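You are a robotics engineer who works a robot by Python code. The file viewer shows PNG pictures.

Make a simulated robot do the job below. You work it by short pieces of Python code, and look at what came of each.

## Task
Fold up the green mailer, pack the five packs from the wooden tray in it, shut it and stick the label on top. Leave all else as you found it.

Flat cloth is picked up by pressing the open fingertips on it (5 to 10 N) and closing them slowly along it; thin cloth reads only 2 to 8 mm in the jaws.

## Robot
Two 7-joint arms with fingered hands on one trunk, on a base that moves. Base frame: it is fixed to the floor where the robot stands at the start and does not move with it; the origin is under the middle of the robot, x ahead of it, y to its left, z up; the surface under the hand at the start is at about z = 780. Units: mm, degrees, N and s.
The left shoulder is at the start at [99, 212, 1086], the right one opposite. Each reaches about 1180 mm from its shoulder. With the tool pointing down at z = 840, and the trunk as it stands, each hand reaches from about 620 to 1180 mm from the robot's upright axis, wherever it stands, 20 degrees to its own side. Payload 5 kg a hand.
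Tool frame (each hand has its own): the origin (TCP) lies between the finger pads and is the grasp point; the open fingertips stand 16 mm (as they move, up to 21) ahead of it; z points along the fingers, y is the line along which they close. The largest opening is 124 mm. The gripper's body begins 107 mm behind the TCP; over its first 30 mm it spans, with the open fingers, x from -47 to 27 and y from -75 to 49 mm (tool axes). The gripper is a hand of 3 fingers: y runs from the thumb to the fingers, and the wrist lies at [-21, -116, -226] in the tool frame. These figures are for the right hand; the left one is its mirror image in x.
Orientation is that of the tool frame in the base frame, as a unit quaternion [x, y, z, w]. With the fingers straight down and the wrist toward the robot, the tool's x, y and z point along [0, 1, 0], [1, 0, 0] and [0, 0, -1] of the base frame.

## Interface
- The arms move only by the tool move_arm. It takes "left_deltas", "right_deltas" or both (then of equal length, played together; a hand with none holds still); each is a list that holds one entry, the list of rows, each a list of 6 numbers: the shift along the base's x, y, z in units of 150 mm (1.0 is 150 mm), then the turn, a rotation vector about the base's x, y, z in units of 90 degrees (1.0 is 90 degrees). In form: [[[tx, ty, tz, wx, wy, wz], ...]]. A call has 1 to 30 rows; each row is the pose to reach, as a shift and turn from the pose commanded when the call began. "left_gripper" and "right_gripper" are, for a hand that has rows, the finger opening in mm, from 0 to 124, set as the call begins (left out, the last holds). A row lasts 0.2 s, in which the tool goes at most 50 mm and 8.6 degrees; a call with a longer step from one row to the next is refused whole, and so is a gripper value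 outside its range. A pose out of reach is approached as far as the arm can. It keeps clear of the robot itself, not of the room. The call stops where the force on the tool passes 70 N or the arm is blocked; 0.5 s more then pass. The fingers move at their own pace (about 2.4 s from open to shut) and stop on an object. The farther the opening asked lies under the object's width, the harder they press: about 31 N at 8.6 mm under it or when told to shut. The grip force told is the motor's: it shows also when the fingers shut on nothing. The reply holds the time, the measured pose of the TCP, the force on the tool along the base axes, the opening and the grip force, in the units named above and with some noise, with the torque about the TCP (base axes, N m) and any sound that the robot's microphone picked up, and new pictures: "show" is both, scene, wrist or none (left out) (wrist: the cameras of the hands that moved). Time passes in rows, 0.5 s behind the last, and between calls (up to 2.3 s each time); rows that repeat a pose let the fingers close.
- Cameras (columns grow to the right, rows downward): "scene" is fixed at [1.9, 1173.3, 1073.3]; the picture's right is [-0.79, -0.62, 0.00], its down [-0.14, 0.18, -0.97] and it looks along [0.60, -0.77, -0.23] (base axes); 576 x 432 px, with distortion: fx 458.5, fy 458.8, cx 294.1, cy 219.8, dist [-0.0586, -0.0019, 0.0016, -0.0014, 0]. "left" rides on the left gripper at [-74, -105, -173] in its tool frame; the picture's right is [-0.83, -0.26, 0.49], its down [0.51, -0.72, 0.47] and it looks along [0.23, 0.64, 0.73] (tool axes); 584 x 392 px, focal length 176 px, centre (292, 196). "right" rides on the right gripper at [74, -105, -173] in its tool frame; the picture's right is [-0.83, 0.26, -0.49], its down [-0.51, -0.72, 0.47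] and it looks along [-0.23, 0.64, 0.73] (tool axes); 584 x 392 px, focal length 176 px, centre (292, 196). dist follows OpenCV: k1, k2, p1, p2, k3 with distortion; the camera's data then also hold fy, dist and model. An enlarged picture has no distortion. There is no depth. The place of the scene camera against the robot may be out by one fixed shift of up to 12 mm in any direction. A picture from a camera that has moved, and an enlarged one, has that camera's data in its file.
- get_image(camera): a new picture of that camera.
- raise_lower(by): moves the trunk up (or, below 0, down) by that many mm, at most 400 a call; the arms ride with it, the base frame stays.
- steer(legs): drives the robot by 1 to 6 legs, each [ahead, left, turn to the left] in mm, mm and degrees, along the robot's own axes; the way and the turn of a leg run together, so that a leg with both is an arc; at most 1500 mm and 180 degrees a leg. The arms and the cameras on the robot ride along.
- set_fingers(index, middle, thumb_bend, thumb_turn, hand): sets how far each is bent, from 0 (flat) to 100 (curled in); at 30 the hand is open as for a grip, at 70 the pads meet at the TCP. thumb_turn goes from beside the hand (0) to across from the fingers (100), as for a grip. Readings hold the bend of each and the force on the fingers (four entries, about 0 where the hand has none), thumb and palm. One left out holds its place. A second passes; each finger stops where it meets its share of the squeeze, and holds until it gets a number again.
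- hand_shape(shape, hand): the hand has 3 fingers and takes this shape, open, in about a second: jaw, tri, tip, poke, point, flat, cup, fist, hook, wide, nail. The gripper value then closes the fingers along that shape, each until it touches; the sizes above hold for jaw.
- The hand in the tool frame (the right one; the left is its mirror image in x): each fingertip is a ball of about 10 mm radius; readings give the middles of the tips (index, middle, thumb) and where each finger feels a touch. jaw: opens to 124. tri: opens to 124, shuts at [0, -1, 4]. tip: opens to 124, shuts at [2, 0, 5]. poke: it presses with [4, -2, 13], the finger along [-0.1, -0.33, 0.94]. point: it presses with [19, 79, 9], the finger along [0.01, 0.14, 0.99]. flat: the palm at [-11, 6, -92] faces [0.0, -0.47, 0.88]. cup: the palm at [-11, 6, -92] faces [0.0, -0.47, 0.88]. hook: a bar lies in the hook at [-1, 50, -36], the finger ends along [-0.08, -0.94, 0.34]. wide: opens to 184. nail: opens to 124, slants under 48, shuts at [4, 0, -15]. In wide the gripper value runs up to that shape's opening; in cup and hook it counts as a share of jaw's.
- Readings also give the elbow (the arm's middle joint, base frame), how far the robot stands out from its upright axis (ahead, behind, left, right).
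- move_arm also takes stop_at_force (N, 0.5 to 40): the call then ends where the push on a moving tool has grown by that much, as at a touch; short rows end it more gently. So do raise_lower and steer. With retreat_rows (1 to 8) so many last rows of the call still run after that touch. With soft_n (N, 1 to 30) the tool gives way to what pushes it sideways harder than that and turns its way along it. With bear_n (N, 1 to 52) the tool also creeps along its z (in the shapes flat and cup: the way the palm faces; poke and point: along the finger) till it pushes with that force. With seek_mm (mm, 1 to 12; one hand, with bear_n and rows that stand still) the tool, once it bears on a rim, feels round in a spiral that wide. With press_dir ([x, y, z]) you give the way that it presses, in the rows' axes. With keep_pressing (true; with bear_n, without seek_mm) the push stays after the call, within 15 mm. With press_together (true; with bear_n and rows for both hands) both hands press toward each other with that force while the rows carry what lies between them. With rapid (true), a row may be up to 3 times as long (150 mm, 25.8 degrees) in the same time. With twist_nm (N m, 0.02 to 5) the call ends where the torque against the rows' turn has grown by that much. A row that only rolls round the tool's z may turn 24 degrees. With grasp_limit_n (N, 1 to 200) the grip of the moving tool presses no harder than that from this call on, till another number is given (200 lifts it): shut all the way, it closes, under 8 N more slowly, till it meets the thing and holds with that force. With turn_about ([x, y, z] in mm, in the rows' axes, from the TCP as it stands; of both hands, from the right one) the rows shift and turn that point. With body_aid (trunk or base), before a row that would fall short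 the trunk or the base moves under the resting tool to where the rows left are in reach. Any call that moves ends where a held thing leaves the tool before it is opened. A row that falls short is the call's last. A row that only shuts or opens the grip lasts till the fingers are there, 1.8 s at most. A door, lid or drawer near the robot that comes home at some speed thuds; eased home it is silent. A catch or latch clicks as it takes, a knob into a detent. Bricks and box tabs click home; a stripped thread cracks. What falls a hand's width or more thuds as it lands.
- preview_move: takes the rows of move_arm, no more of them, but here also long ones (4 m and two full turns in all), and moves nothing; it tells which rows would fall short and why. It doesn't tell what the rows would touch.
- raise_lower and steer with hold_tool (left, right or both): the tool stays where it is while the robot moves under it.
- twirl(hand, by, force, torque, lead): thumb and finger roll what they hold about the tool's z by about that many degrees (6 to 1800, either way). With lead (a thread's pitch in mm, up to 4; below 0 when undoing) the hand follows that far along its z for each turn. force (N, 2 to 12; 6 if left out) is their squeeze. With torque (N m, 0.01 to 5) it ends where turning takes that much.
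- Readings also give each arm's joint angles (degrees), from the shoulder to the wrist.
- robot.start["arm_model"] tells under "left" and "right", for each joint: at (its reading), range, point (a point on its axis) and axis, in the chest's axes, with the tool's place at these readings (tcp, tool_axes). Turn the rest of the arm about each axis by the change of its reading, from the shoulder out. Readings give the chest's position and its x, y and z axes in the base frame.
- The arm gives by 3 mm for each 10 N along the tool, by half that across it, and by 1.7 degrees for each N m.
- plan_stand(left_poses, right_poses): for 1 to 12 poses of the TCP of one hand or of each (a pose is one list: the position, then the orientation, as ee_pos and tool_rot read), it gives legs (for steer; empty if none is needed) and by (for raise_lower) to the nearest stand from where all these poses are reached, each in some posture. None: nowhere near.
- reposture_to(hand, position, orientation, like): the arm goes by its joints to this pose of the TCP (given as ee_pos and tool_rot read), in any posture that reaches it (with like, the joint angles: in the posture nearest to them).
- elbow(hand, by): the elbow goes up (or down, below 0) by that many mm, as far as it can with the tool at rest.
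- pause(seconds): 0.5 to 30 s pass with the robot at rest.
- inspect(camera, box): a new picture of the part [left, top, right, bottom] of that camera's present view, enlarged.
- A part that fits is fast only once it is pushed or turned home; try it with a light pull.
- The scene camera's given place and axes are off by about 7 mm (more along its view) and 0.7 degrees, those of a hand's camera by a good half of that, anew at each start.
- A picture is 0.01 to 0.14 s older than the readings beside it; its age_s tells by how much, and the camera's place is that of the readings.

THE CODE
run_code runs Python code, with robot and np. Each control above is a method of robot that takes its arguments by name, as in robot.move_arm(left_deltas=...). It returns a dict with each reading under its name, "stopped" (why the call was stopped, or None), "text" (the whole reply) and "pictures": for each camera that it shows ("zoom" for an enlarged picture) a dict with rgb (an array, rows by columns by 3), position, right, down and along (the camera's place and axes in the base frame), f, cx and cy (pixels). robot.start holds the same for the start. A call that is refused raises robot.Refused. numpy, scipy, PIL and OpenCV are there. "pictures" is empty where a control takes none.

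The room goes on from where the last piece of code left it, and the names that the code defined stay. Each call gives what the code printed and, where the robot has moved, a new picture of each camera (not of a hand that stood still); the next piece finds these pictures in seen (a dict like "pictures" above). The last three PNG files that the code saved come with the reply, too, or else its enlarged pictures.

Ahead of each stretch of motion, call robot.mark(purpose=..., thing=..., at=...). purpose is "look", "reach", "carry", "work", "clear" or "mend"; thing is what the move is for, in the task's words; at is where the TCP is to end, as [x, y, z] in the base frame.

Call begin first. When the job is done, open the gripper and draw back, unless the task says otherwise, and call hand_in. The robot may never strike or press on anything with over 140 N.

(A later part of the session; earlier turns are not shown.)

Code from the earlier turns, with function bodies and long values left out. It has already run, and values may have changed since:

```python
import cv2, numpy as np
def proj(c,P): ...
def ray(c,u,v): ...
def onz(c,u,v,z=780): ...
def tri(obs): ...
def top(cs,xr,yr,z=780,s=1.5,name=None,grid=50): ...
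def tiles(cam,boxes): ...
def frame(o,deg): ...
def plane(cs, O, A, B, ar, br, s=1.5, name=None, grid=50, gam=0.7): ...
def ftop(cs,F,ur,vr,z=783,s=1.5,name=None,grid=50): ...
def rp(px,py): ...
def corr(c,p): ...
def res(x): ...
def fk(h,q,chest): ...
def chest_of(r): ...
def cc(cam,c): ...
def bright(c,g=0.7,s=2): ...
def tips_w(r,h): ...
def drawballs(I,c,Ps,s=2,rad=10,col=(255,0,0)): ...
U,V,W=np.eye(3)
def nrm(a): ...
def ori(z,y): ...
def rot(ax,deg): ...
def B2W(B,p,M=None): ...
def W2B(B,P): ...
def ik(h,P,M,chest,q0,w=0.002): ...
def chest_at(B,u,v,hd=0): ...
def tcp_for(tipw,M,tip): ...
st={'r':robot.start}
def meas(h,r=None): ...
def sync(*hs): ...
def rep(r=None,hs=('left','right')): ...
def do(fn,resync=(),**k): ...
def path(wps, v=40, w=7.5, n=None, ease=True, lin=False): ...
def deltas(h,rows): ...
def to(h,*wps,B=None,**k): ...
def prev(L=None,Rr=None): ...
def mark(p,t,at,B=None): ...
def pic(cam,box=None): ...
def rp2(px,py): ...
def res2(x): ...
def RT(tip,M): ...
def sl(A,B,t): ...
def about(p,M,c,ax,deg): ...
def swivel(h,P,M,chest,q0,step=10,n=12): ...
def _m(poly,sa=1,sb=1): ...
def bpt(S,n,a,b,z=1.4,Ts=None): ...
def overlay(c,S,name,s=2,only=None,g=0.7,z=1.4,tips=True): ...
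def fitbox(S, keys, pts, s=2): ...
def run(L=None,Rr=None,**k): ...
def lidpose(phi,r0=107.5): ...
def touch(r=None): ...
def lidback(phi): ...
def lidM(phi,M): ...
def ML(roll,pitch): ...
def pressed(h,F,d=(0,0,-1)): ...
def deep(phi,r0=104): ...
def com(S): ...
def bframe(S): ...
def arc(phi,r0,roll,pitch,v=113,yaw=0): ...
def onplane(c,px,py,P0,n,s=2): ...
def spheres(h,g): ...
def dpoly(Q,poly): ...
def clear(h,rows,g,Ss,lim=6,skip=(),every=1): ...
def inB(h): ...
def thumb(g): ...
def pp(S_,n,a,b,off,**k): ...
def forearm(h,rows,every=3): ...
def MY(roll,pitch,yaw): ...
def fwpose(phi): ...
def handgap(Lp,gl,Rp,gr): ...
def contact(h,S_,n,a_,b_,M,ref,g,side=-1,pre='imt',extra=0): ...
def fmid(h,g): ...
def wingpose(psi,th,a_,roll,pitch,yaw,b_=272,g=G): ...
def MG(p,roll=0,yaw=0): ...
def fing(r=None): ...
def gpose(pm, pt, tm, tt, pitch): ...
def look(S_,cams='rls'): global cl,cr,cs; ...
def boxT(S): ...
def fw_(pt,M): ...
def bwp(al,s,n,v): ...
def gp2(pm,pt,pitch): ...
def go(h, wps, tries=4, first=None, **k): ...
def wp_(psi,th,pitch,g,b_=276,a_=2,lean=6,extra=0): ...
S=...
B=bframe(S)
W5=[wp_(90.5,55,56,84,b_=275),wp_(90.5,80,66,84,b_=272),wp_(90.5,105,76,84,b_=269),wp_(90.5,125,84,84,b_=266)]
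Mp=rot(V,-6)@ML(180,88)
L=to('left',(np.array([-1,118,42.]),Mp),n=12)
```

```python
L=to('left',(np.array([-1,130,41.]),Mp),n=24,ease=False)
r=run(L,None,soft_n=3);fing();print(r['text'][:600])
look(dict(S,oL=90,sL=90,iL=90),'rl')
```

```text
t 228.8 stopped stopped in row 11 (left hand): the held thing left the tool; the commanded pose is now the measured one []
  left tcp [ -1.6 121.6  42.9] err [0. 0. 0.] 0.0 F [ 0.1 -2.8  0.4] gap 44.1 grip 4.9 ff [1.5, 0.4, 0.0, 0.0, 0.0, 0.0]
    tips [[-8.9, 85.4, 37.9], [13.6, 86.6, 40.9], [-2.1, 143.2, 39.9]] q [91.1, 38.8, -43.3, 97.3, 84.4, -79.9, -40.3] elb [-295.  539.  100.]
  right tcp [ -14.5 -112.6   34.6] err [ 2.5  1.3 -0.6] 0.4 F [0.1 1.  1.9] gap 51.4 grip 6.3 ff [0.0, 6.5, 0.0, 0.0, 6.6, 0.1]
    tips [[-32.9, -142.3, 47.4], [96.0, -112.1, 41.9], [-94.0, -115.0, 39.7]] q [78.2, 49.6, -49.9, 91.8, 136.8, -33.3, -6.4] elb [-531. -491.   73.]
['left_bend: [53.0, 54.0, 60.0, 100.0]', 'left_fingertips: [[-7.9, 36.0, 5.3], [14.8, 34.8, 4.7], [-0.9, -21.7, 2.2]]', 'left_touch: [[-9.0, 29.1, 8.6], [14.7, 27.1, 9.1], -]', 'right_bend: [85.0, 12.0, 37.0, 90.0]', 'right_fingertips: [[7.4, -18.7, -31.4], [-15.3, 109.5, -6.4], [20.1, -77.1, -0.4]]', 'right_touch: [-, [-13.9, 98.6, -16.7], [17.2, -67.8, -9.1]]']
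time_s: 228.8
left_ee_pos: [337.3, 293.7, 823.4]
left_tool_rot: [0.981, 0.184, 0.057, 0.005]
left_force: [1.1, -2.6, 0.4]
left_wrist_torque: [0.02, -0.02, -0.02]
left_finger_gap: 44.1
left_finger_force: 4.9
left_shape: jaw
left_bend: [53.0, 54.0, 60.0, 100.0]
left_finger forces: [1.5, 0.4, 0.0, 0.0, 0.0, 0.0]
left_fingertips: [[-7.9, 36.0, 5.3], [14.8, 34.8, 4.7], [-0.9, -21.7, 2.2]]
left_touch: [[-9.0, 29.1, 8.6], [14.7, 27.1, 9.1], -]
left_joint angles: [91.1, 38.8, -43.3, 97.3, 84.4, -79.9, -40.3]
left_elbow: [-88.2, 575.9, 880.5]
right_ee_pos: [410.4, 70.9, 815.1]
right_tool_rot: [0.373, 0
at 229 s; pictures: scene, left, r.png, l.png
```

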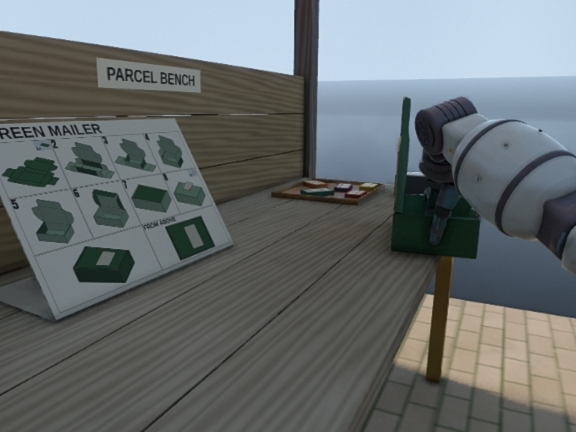

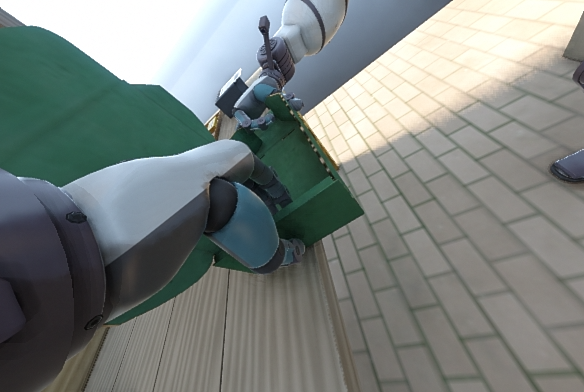

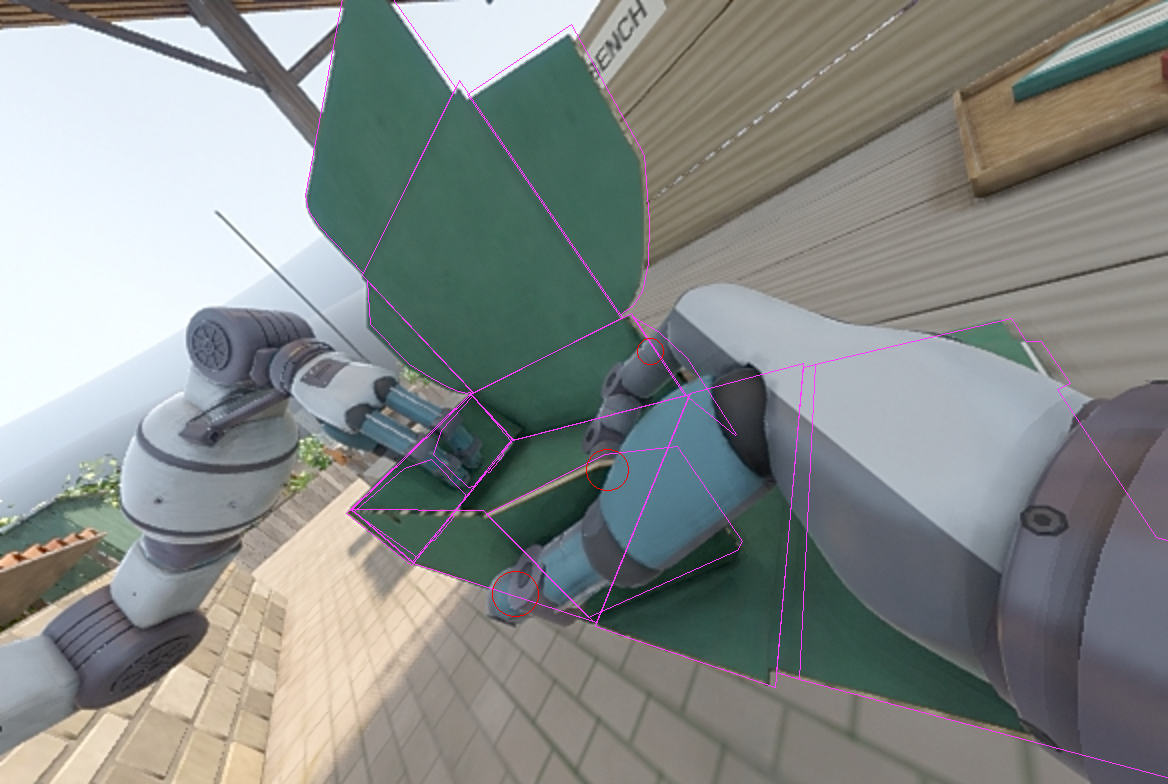

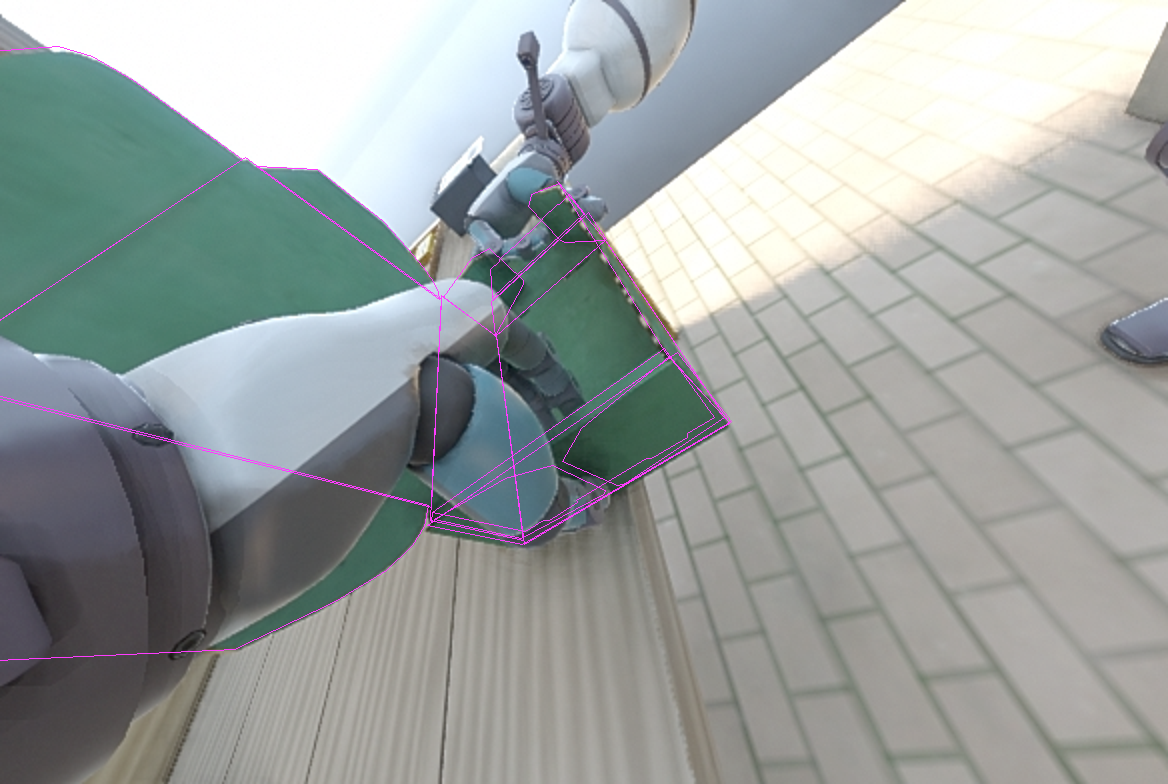

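```python
def snd(r): return [l for l in r['text'].split('\n') if any(k in l.lower() for k in ('sound','heard','click','micro'))]
for i in range(3):
    r=do(robot.set_fingers,index=76,middle=76,hand='left')
    t=W2B(B,tips_w(r,'left'));print(r['time_s'],r['stopped'],t.round(1).tolist(),r['left_finger forces'],r['left_bend'],np.array(r['left_force'])@B[1],snd(r))
    if t[2,1]-t[:2,1].mean()<33 or r['stopped'] or max(r['left_finger forces'])>8: break
fing()
look(dict(S,oL=90,sL=90,iL=90),'rl')
```

```text
230.2 None [[-9.3, 91.7, 35.6], [15.3, 91.7, 39.0], [-2.1, 143.1, 39.8]] [1.6, 0.5, 0.0, 0.0, 0.3, 0.1] [56.0, 56.0, 60.0, 100.0] [-0.3 -2.4  0.3] []
231.2 None [[-9.7, 96.8, 36.3], [15.3, 97.4, 39.1], [-2.3, 142.8, 40.1]] [1.8, 0.3, 0.0, 0.0, 0.5, 0.0] [59.0, 59.0, 60.0, 100.0] [ 0.5 -1.8  0.1] []
232.2 None [[-9.8, 109.7, 35.1], [14.2, 113.3, 41.9], [-1.2, 142.7, 37.9]] [0.0, 4.7, 0.1, 0.0, 1.5, 0.0] [69.0, 71.0, 61.0, 100.0] [ 0.7 -3.5 -0.5] []
['left_bend: [69.0, 71.0, 61.0, 100.0]', 'left_fingertips: [[-9.7, 11.3, 5.0], [14.9, 7.8, 0.8], [-0.9, -21.7, 2.2]]', 'left_touch: [-, [14.9, 0.4, 0.8], [-1.1, -12.6, 3.3]]', 'right_bend: [85.0, 12.0, 37.0, 90.0]', 'right_fingertips: [[7.4, -18.7, -31.4], [-15.3, 109.5, -6.4], [20.1, -77.1, -0.4]]', 'right_touch: [-, [-13.6, 99.5, -15.6], [16.4, -67.0, -8.6]]']
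at 232 s; pictures: scene, left, r.png, l.png
```

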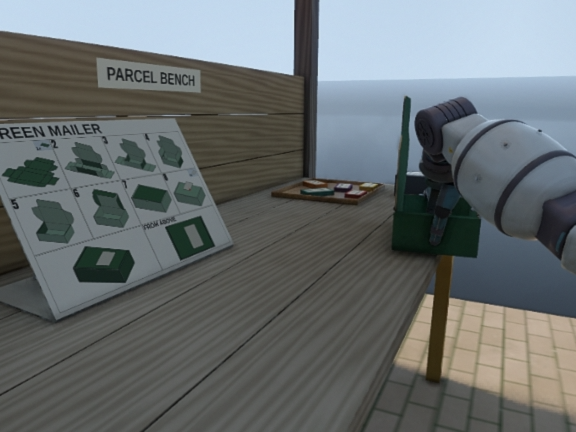

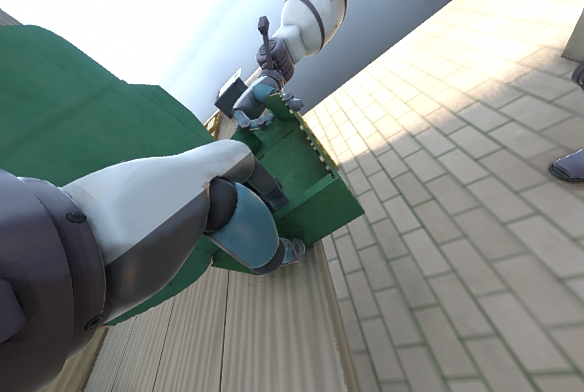

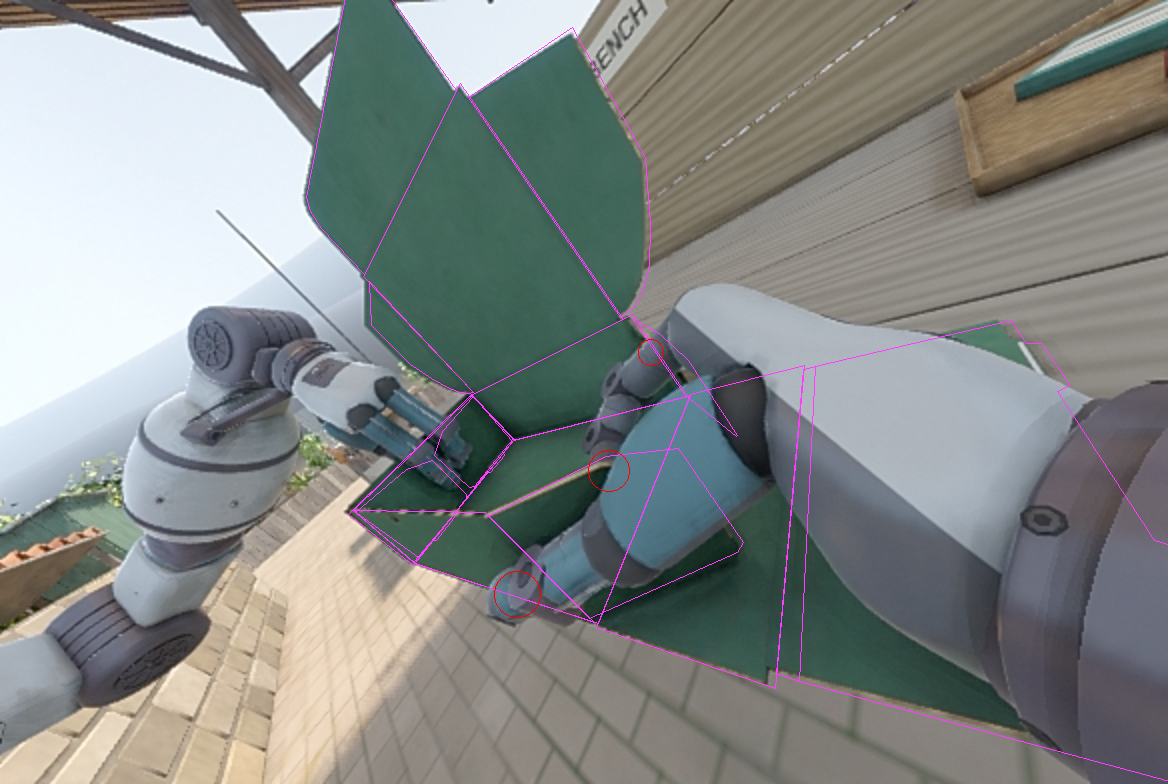

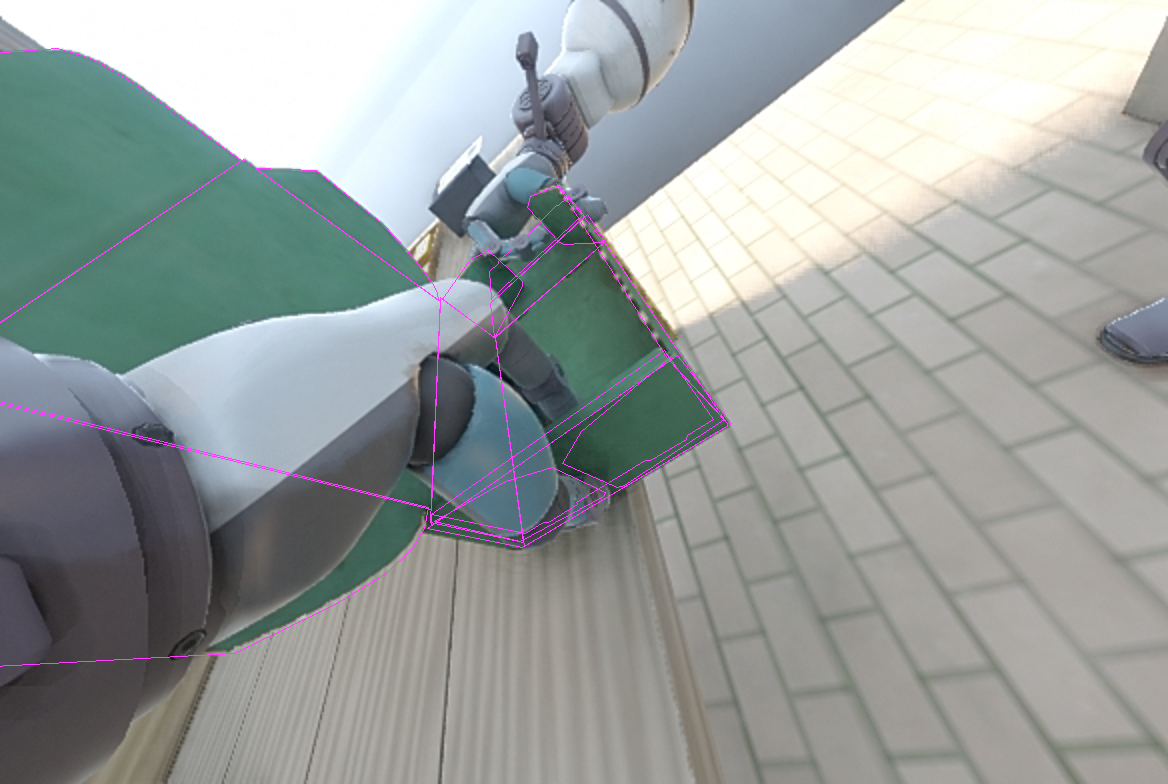

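```python
print(st['r']['text'])
z=pic('right',[200,185,280,260]);bright(z,0.5,2).save('z1.png')
z=pic('left',[270,160,370,240]);bright(z,0.6,2).save('z2.png')
```

```text
time_s: 232.2
left_ee_pos: [338.3, 293.6, 821.3]
left_tool_rot: [0.982, 0.183, 0.056, 0.005]
left_force: [1.9, -3.0, -0.5]
left_mean force: [0.87, -2.11, -0.09]
left_wrist_torque: [0.0, 0.0, -0.06]
left_finger_gap: 19.2
left_finger_force: 3.0
left_shape: fingers
left_bend: [69.0, 71.0, 61.0, 100.0]
left_finger forces: [0.0, 4.7, 0.1, 0.0, 1.5, 0.0]
left_fingertips: [[-9.7, 11.3, 5.0], [14.9, 7.8, 0.8], [-0.9, -21.7, 2.2]]
left_touch: [-, [14.9, 0.4, 0.8], [-1.1, -12.6, 3.3]]
left_joint angles: [91.2, 38.7, -43.3, 97.2, 84.4, -80.0, -40.3]
left_elbow: [-86.4, 575.8, 881.8]
right_ee_pos: [410.5, 71.0, 815.1]
right_tool_rot: [0.372, 0.713, 0.368, -0.466]
right_force: [-0.4, 2.6, 1.9]
right_mean force: [-1.2, 1.57, 1.74]
right_wrist_torque: [-0.06, -0.05, 0.04]
right_finger_gap: 51.4
right_finger_force: 6.2
right_shape: fingers
right_bend: [85.0, 12.0, 37.0, 90.0]
right_finger forces: [0.1, 6.3, 0.1, 0.0, 6.9, 0.0]
right_fingertips: [[7.4, -18.7, -31.4], [-15.3, 109.5, -6.4], [20.1, -77.1, -0.4]]
right_touch: [-, [-13.6, 99.5, -15.6], [16.4, -67.0, -8.6]]
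right_joint angles: [78.2, 49.5, -49.9, 91.7, 136.8, -33.5, -6.5]
right_elbow: [68.8, -470.4, 856.8]
trunk travel left (down, up): [-272.0, 291.0]
robot x, y, heading: [-393.1, -7.9, 13.6]
stands out: [921.0, 298.0, 589.0, 653.0]
chest position: [-310.3, 12.3, 1095.2]
chest axes: [[0.7837, 0.1884, -0.5919], [-0.2337, 0.9723, 0.0001], [0.5755, 0.1383, 0.806]]
stops so far: 2
at 232 s; pictures: z1.png, z2.png
```

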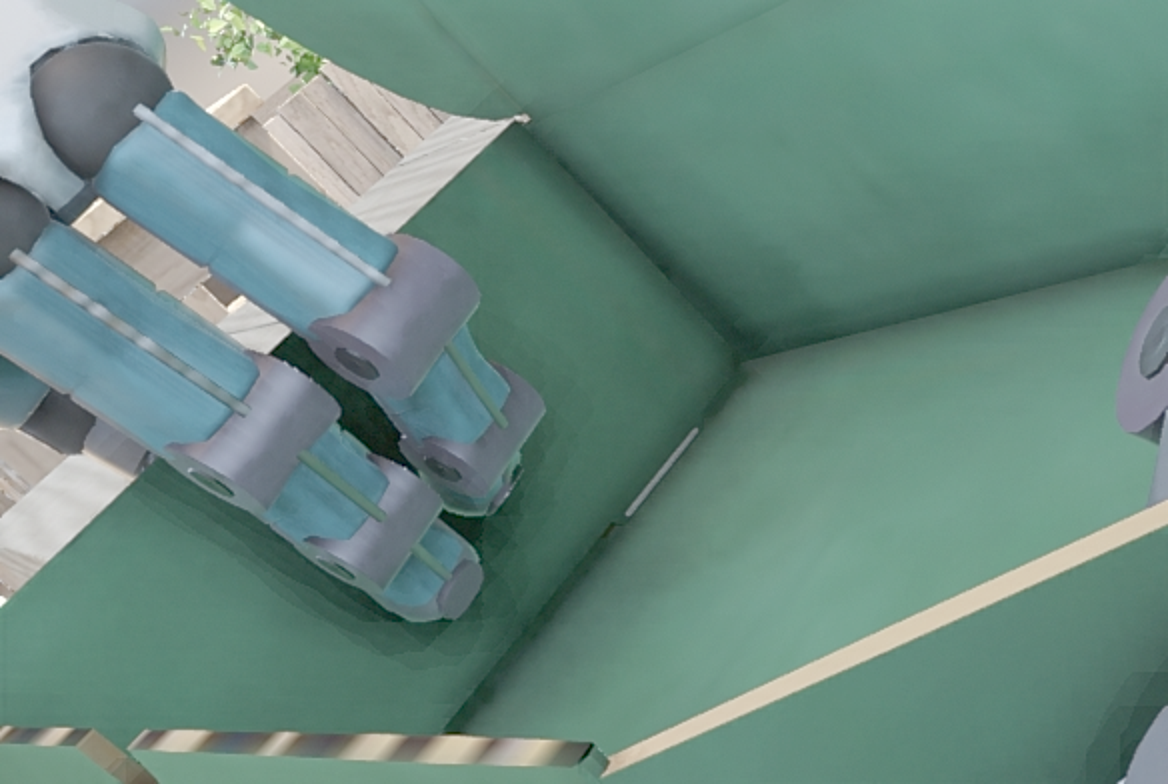

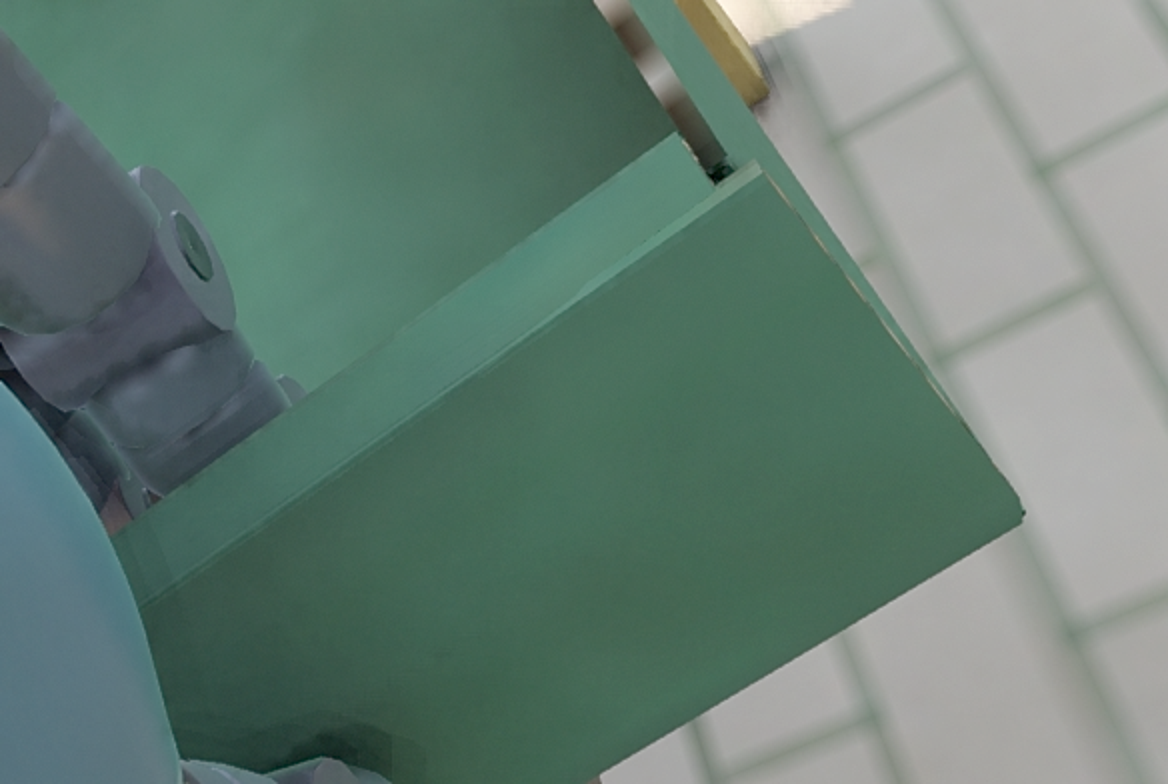

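```python
def sounds(r):
    known=('time_s','left_','right_','trunk','robot x','stands','chest','stops so')
    return [l for l in r['text'].split('\n') if l and not l.startswith(known)]
r=do(robot.set_fingers,index=80,middle=80,thumb_bend=68,hand='left');rep(r,('left',));fing();print(sounds(r))
z=pic('right',[200,185,280,260]);bright(z,0.5,2).save('z1.png')
```

```text
t 233.1 stopped None []
  left tcp [ -0.7 120.7  40.7] err [ 0.8 -0.9 -2.2] 0.2 F [ 0.5 -4.7 -0.2] gap 12.1 grip 8.4 ff [7.4, 3.3, 0.0, 0.1, 6.1, 0.0]
    tips [[-8.9, 118.5, 38.6], [13.3, 117.5, 44.2], [0.1, 143.4, 34.7]] q [91.2, 38.7, -43.4, 97.2, 84.3, -80.0, -40.2] elb [-294.  538.  101.]
['left_bend: [72.0, 73.0, 70.0, 100.0]', 'left_fingertips: [[-8.4, 2.2, 1.3], [14.3, 3.2, -1.9], [0.1, -22.9, 5.4]]', 'left_touch: [[-9.2, -4.9, 0.7], [14.4, -5.5, -2.0], [0.0, -13.8, 6.4]]', 'right_bend: [85.0, 12.0, 37.0, 90.0]', 'right_fingertips: [[7.4, -18.7, -31.4], [-14.8, 108.9, -5.9], [20.1, -77.1, -0.4]]', 'right_touch: [-, [-13.3, 99.0, -16.0], [19.1, -67.2, -7.3]]']
[]
at 233 s; pictures: scene, left, z1.png
```

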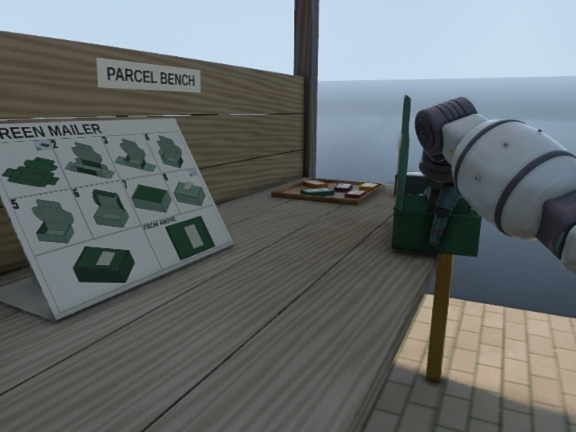

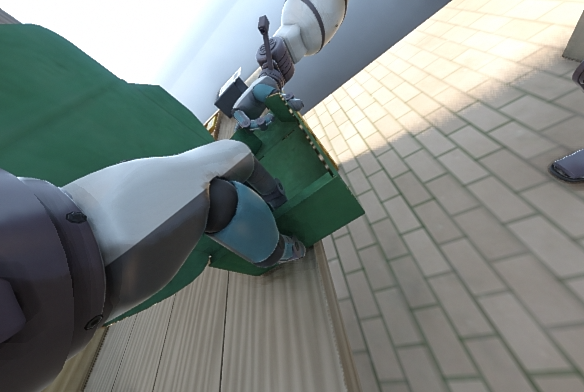

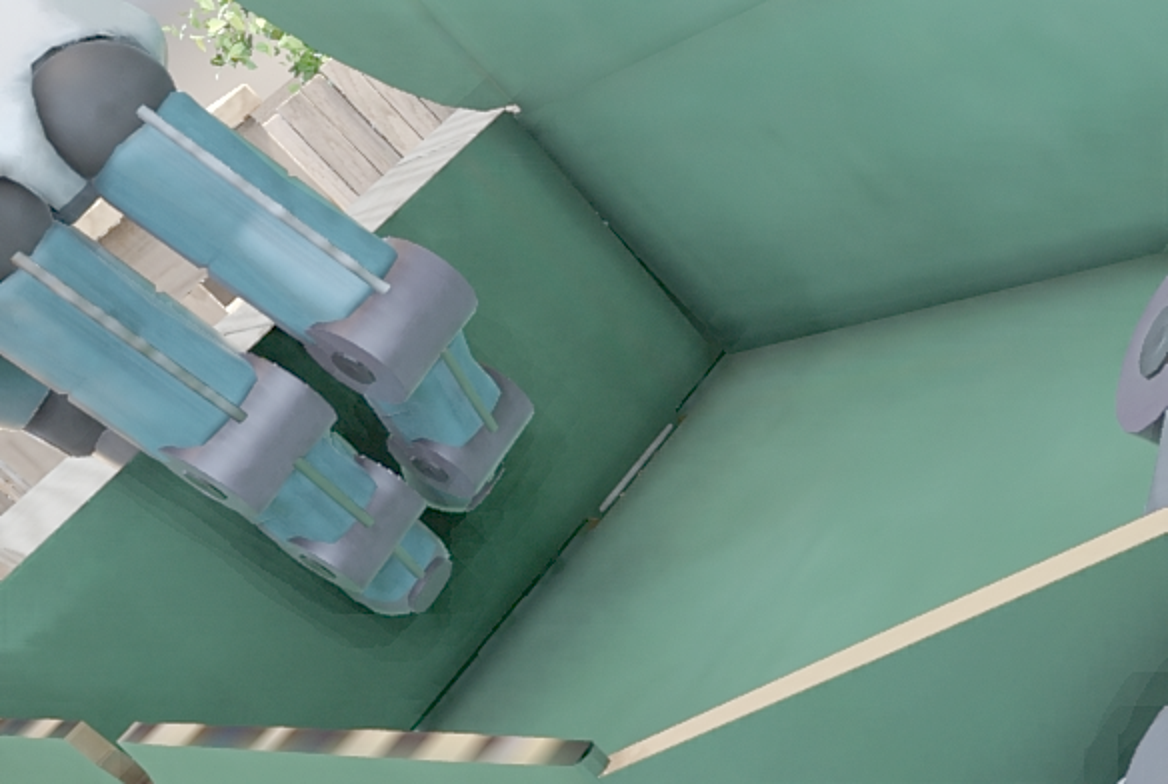

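```python
sync('left');pL,MLc=inB('left')
mark('work','left inner wall of the green mailer',pL+[0,-3,-9])
r=run(to('left',(pL+[0,-3,-9],MLc),n=5),None,stop_at_force=20);fing();print(sounds(r))
z=pic('right',[200,185,280,260]);bright(z,0.5,2).save('z1.png')
z=pic('left',[270,160,370,240]);bright(z,0.6,2).save('z2.png')
```

```text
t 234.3 stopped None []
  left tcp [ -2.2 119.   33.9] err [-1.5  1.3  2.2] 0.2 F [-0.1 -2.3  2.9] gap 12.2 grip 8.1 ff [6.4, 2.6, 0.1, 0.0, 7.7, 0.1]
    tips [[-11.7, 116.8, 32.9], [11.1, 117.3, 39.1], [-1.2, 142.8, 26.8]] q [90.8, 38.6, -43.6, 97.2, 83.7, -79.5, -40.3] elb [-298.  534.  100.]
  right tcp [ -15.1 -111.4   35.3] err [1.9 2.5 0.1] 0.4 F [0.7 2.8 1.9] gap 51.2 grip 6.9 ff [0.1, 6.6, 0.0, 0.1, 6.3, 0.0]
    tips [[-33.5, -141.1, 48.2], [94.7, -109.4, 42.5], [-94.0, -113.3, 40.5]] q [78.3, 49.6, -50.0, 91.8, 136.7, -33.4, -6.4] elb [-530. -494.   70.]
['left_bend: [73.0, 73.0, 70.0, 100.0]', 'left_fingertips: [[-9.5, 2.2, 0.0], [13.8, 1.8, -3.6], [0.2, -24.0, 6.5]]', 'left_touch: [[-8.7, -5.9, 0.0], [13.9, -6.3, -3.7], [0.3, -15.2, 5.6]]', 'right_bend: [85.0, 12.0, 37.0, 90.0]', 'right_fingertips: [[7.4, -18.7, -31.4], [-14.8, 108.9, -5.0], [20.2, -76.5, 0.0]]', 'right_touch: [-, [-13.4, 98.7, -14.9], [17.3, -67.8, -8.0]]']
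["left joints allow a turn about the tool's z of: [150.0, -120.0]"]
at 234 s; pictures: scene, left, z1.png, z2.png
```

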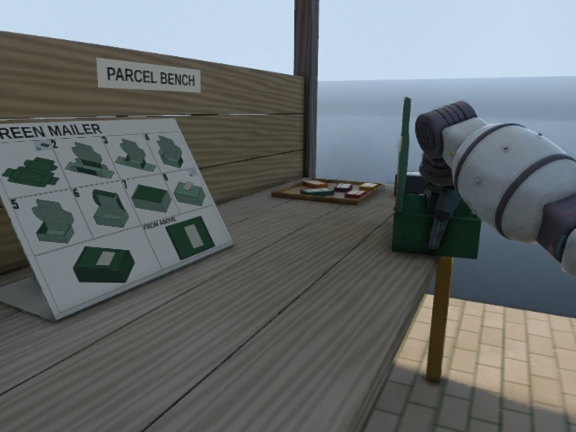

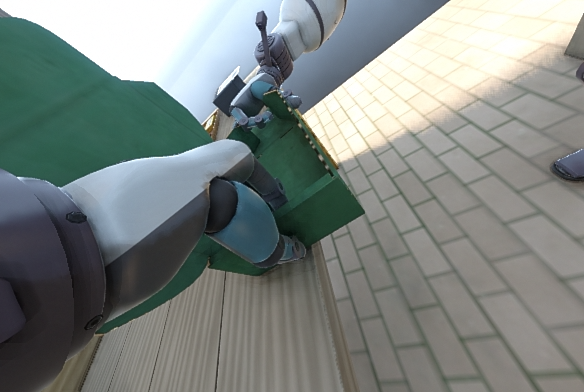

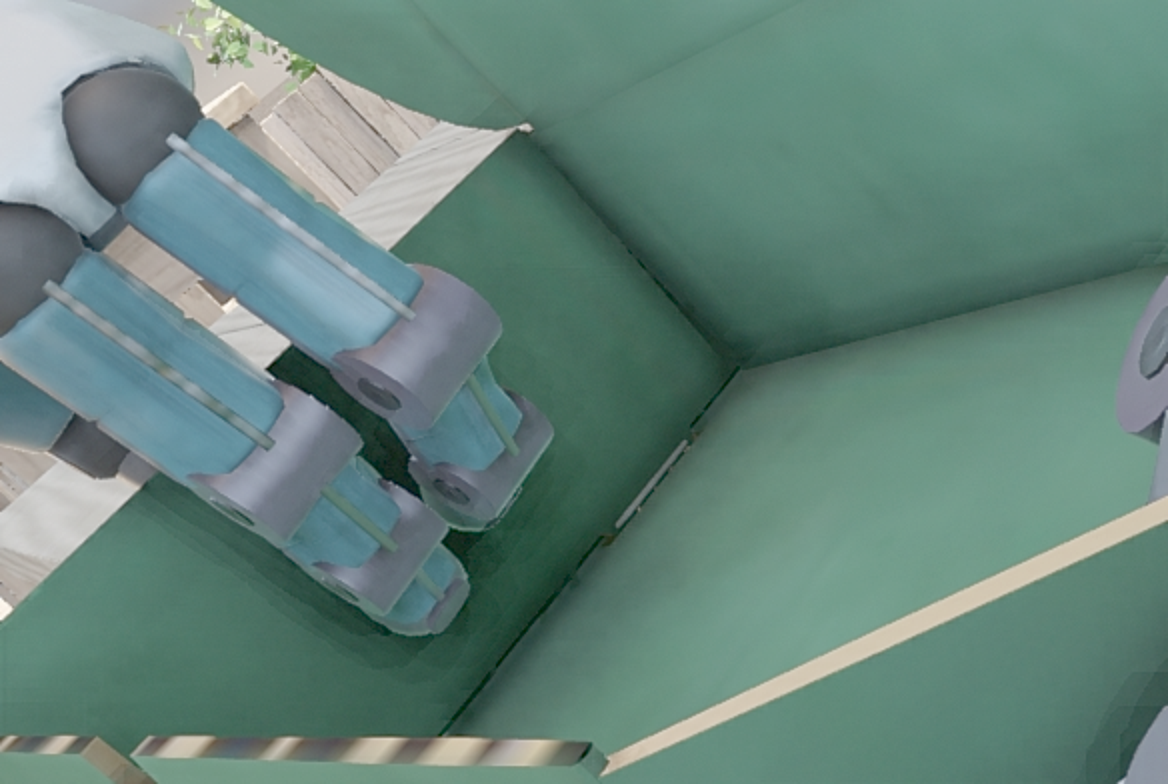

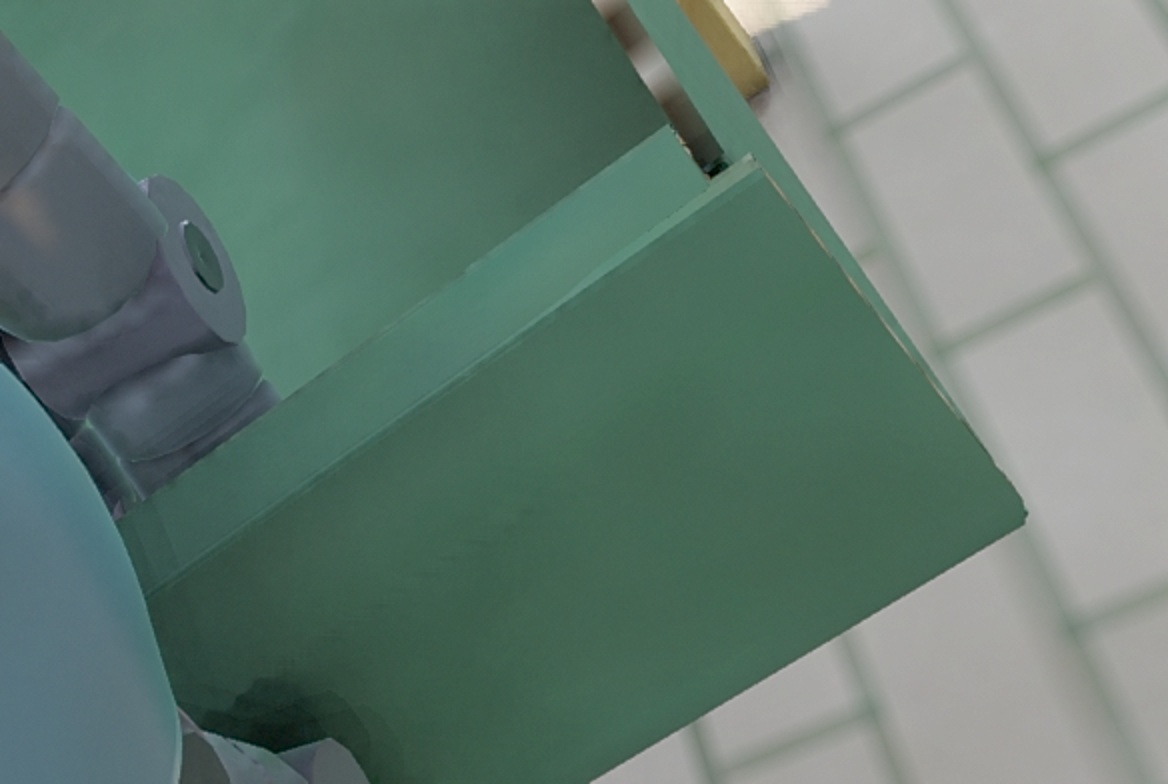

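```python
pL,MLc=inB('left')
r=run(to('left',(pL+[0,-2,-9],MLc),n=5),None,stop_at_force=22);fing();print(sounds(r))
z=pic('right',[200,185,280,260]);bright(z,0.5,2).save('z1.png')
```

```text
t 235.7 stopped None []
  left tcp [ -1.  115.8  29.1] err [-0.3  0.1  6.4] 0.4 F [-0.9 -2.3 12. ] gap 12.2 grip 11.7 ff [6.9, 6.2, 0.1, 0.0, 10.1, 0.1]
    tips [[-9.8, 116.7, 29.3], [12.3, 117.5, 35.3], [1.1, 142.1, 23.5]] q [90.6, 38.3, -43.8, 97.0, 83.3, -79.3, -40.4] elb [-295.  531.   93.]
  right tcp [ -15.3 -111.5   35.5] err [1.7 2.3 0.3] 0.4 F [ 0.5  3.5 -0.4] gap 51.2 grip 6.4 ff [0.0, 6.7, 0.1, 0.1, 6.1, 0.0]
    tips [[-33.7, -141.3, 48.4], [94.3, -109.6, 41.7], [-94.2, -113.5, 40.7]] q [78.2, 49.5, -50.0, 91.8, 136.7, -33.4, -6.4] elb [-529. -491.   72.]
['left_bend: [74.0, 75.0, 70.0, 100.0]', 'left_fingertips: [[-8.7, -0.9, -1.2], [13.9, -1.6, -4.7], [1.4, -26.5, 5.2]]', 'left_touch: [[-8.8, -8.0, -2.0], [12.9, -7.2, -6.1], [0.4, -18.5, 6.3]]', 'right_bend: [85.0, 12.0, 37.0, 91.0]', 'right_fingertips: [[7.4, -18.7, -31.4], [-15.6, 108.5, -4.8], [20.2, -76.5, 0.0]]', 'right_touch: [-, [-14.6, 98.7, -14.8], [17.5, -66.8, -8.0]]']
["left joints allow a turn about the tool's z of: [150.0, -120.0]"]
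at 236 s; pictures: scene, left, z1.png
```

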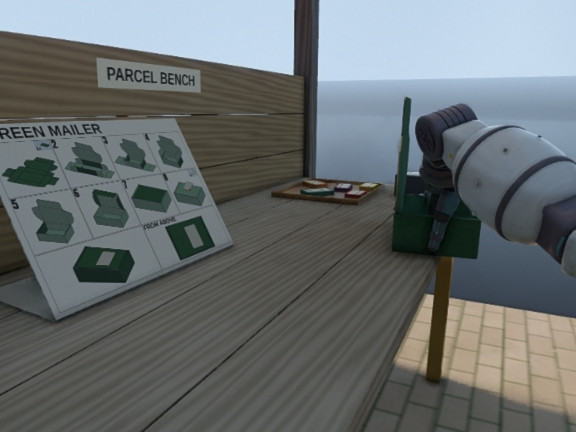

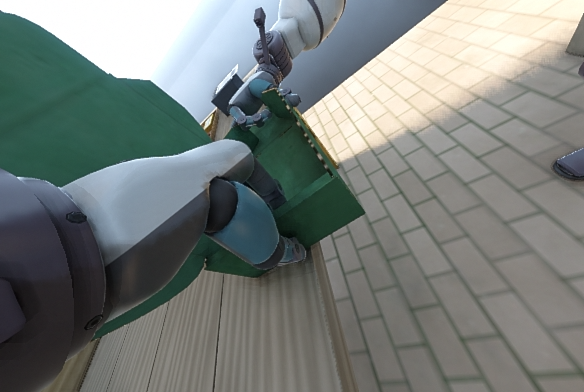

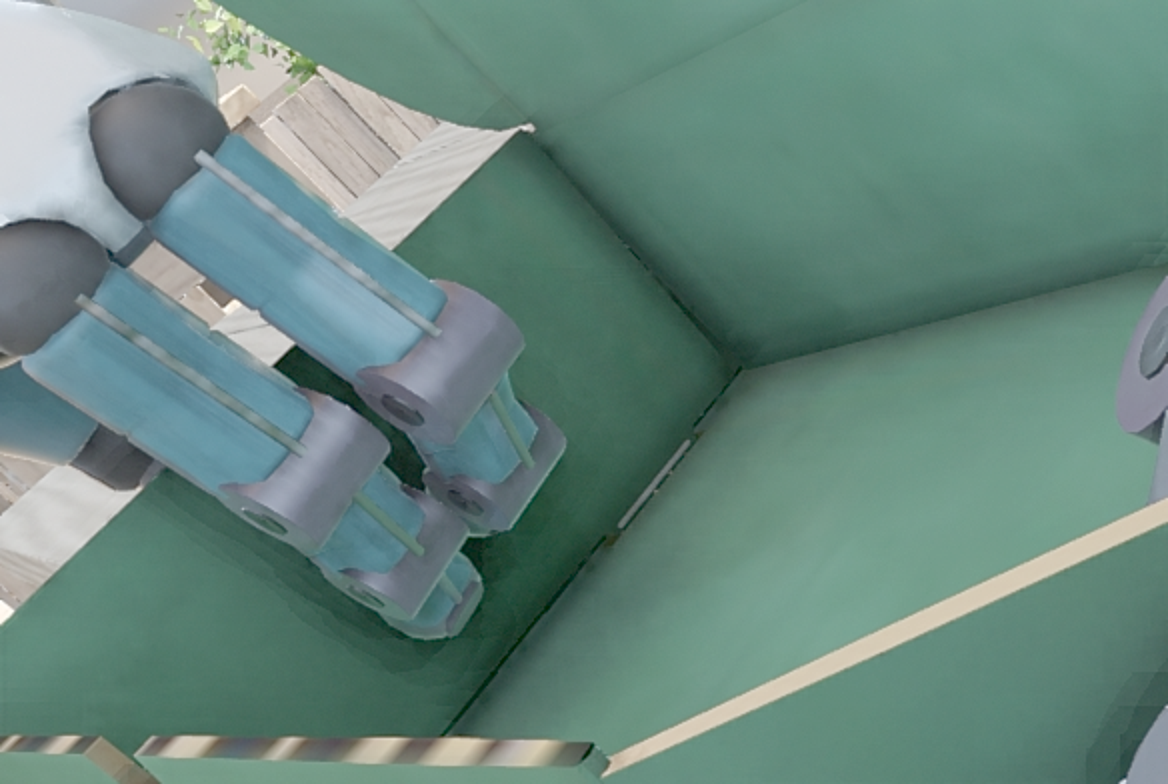

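```python
sync('left');pL,MLc=inB('left')
L=to('left',(pL+[1,8,5],MLc),n=4);L+=[L[-1]]*4
r=run(L,None,lg=0,grasp_limit_n=30,soft_n=4);fing();print(sounds(r))
z=pic('right',[200,185,280,260]);bright(z,0.5,2).save('z1.png')
```

```text
t 237.5 stopped None []
  left tcp [ -1.8 122.7  30.2] err [0. 0. 0.] 0.0 F [ 0.5  1.7 -0.3] gap 5.1 grip 30.4 ff [18.6, 6.0, 0.0, 0.0, 26.3, 0.0]
    tips [[-10.6, 114.9, 25.6], [14.5, 113.6, 29.5], [0.2, 137.9, 26.4]] q [91.3, 38.6, -44.4, 97.2, 82.5, -80.5, -39.7] elb [-296.  533.  101.]
  right tcp [ -14.5 -115.3   34.2] err [ 2.5 -1.4 -1. ] 0.3 F [-0.5 -2.5  1.8] gap 50.9 grip 6.9 ff [0.0, 6.6, 0.0, 0.0, 7.7, 0.1]
    tips [[-32.9, -145.1, 47.0], [95.6, -115.0, 41.2], [-94.1, -117.7, 38.9]] q [78.2, 49.6, -49.8, 91.6, 136.9, -33.6, -6.5] elb [-534. -496.   74.]
['left_bend: [71.0, 71.0, 68.0, 100.0]', 'left_fingertips: [[-9.2, 7.9, 3.5], [16.1, 9.2, 2.5], [1.6, -15.1, 4.1]]', 'left_touch: [[-8.4, 2.1, 3.1], [16.1, 1.9, 1.3], [1.1, -7.8, 3.7]]', 'right_bend: [85.0, 12.0, 37.0, 91.0]', 'right_fingertips: [[7.4, -18.7, -31.4], [-15.4, 109.0, -6.5], [19.7, -77.3, -0.3]]', 'right_touch: [-, [-14.2, 98.8, -15.9], [17.4, -66.7, -9.8]]']
["left joints allow a turn about the tool's z of: [150.0, -120.0]"]
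at 238 s; pictures: scene, left, z1.png
```

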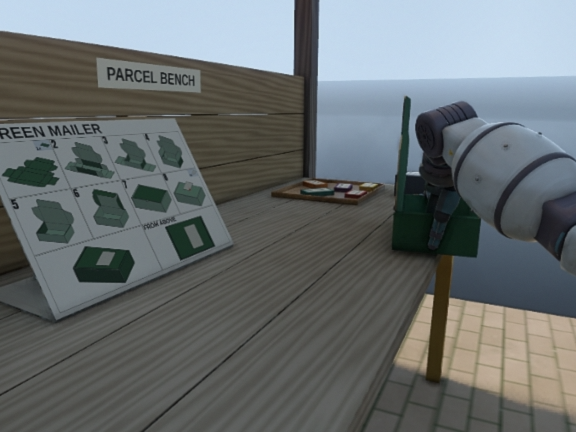

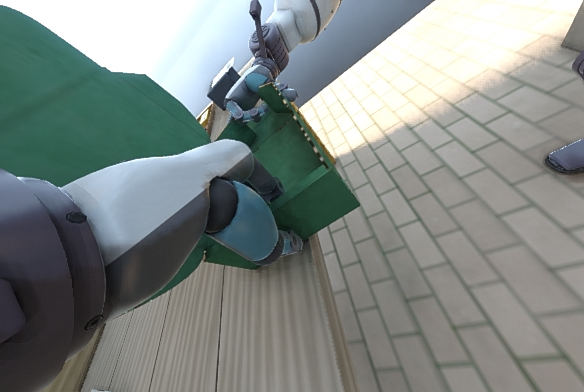

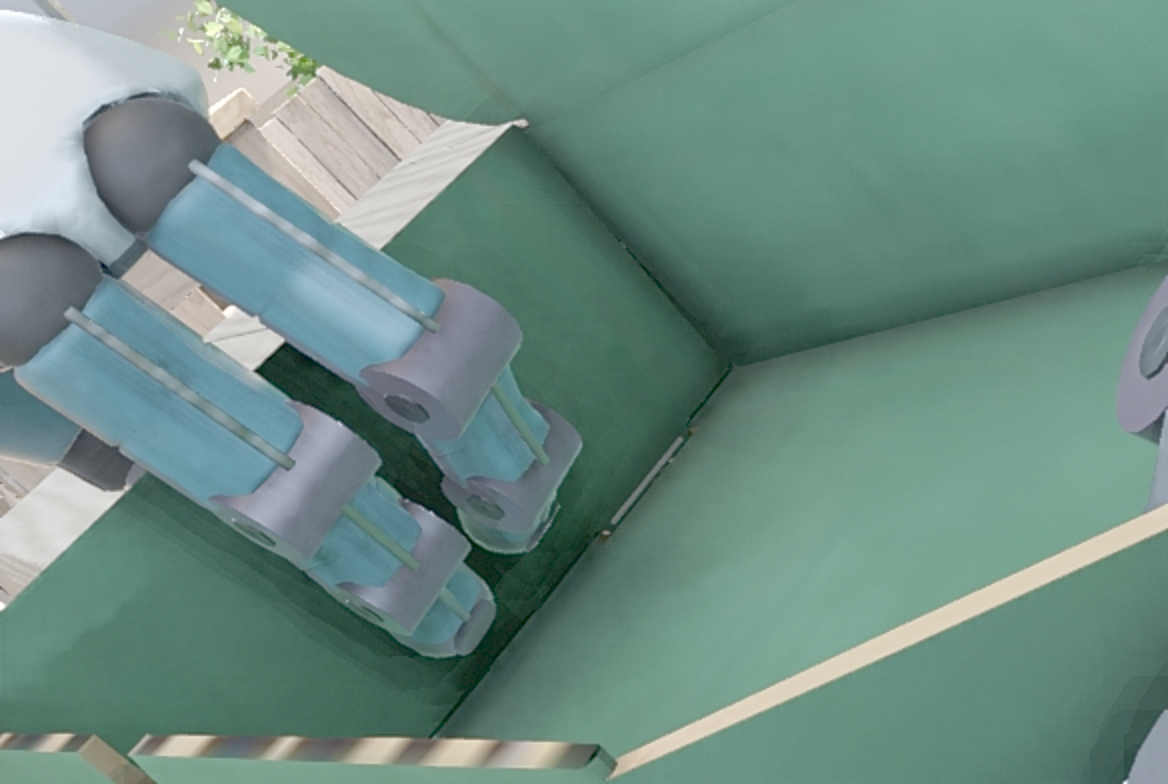

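```python
pL,MLc=inB('left')
r=run(to('left',(pL+[0,0,-20],MLc),n=8),None,stop_at_force=40);fing();print(sounds(r))
z=pic('right',[200,185,280,260]);bright(z,0.5,2).save('z1.png')
```

```text
t 239.3 stopped None []
  left tcp [ -1.1 123.5  26.1] err [ 0.7  0.8 15.9] 0.6 F [-0.1  4.9 27.9] gap 6.0 grip 30.5 ff [20.9, 7.7, 0.0, 0.0, 33.7, 0.1]
    tips [[-9.8, 115.6, 21.5], [15.2, 114.4, 25.6], [0.9, 138.7, 22.3]] q [90.7, 38.6, -44.3, 97.1, 82.0, -79.9, -40.2] elb [-295.  535.   96.]
  right tcp [ -16.5 -114.5   36.5] err [ 0.4 -0.6  1.3] 0.4 F [ 0.7 -3.7 -0.3] gap 51.3 grip 6.9 ff [0.0, 7.1, 0.0, 0.0, 6.6, 0.1]
    tips [[-35.0, -144.3, 49.2], [94.5, -114.3, 43.4], [-96.4, -116.8, 40.4]] q [78.1, 49.6, -49.8, 91.6, 136.9, -33.4, -6.5] elb [-532. -490.   71.]
['left_bend: [71.0, 71.0, 68.0, 100.0]', 'left_fingertips: [[-9.2, 7.9, 3.5], [16.1, 9.2, 2.5], [1.6, -15.1, 4.1]]', 'left_touch: [[-9.5, 1.7, 2.6], [15.8, 2.2, 1.4], [0.4, -7.7, 3.6]]', 'right_bend: [85.0, 12.0, 37.0, 91.0]', 'right_fingertips: [[7.4, -18.7, -31.4], [-16.0, 109.9, -6.5], [19.3, -77.7, 0.0]]', 'right_touch: [-, [-15.3, 98.4, -15.8], [15.4, -66.9, -8.7]]']
["left joints allow a turn about the tool's z of: [150.0, -120.0]"]
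at 239 s; pictures: scene, left, z1.png
```

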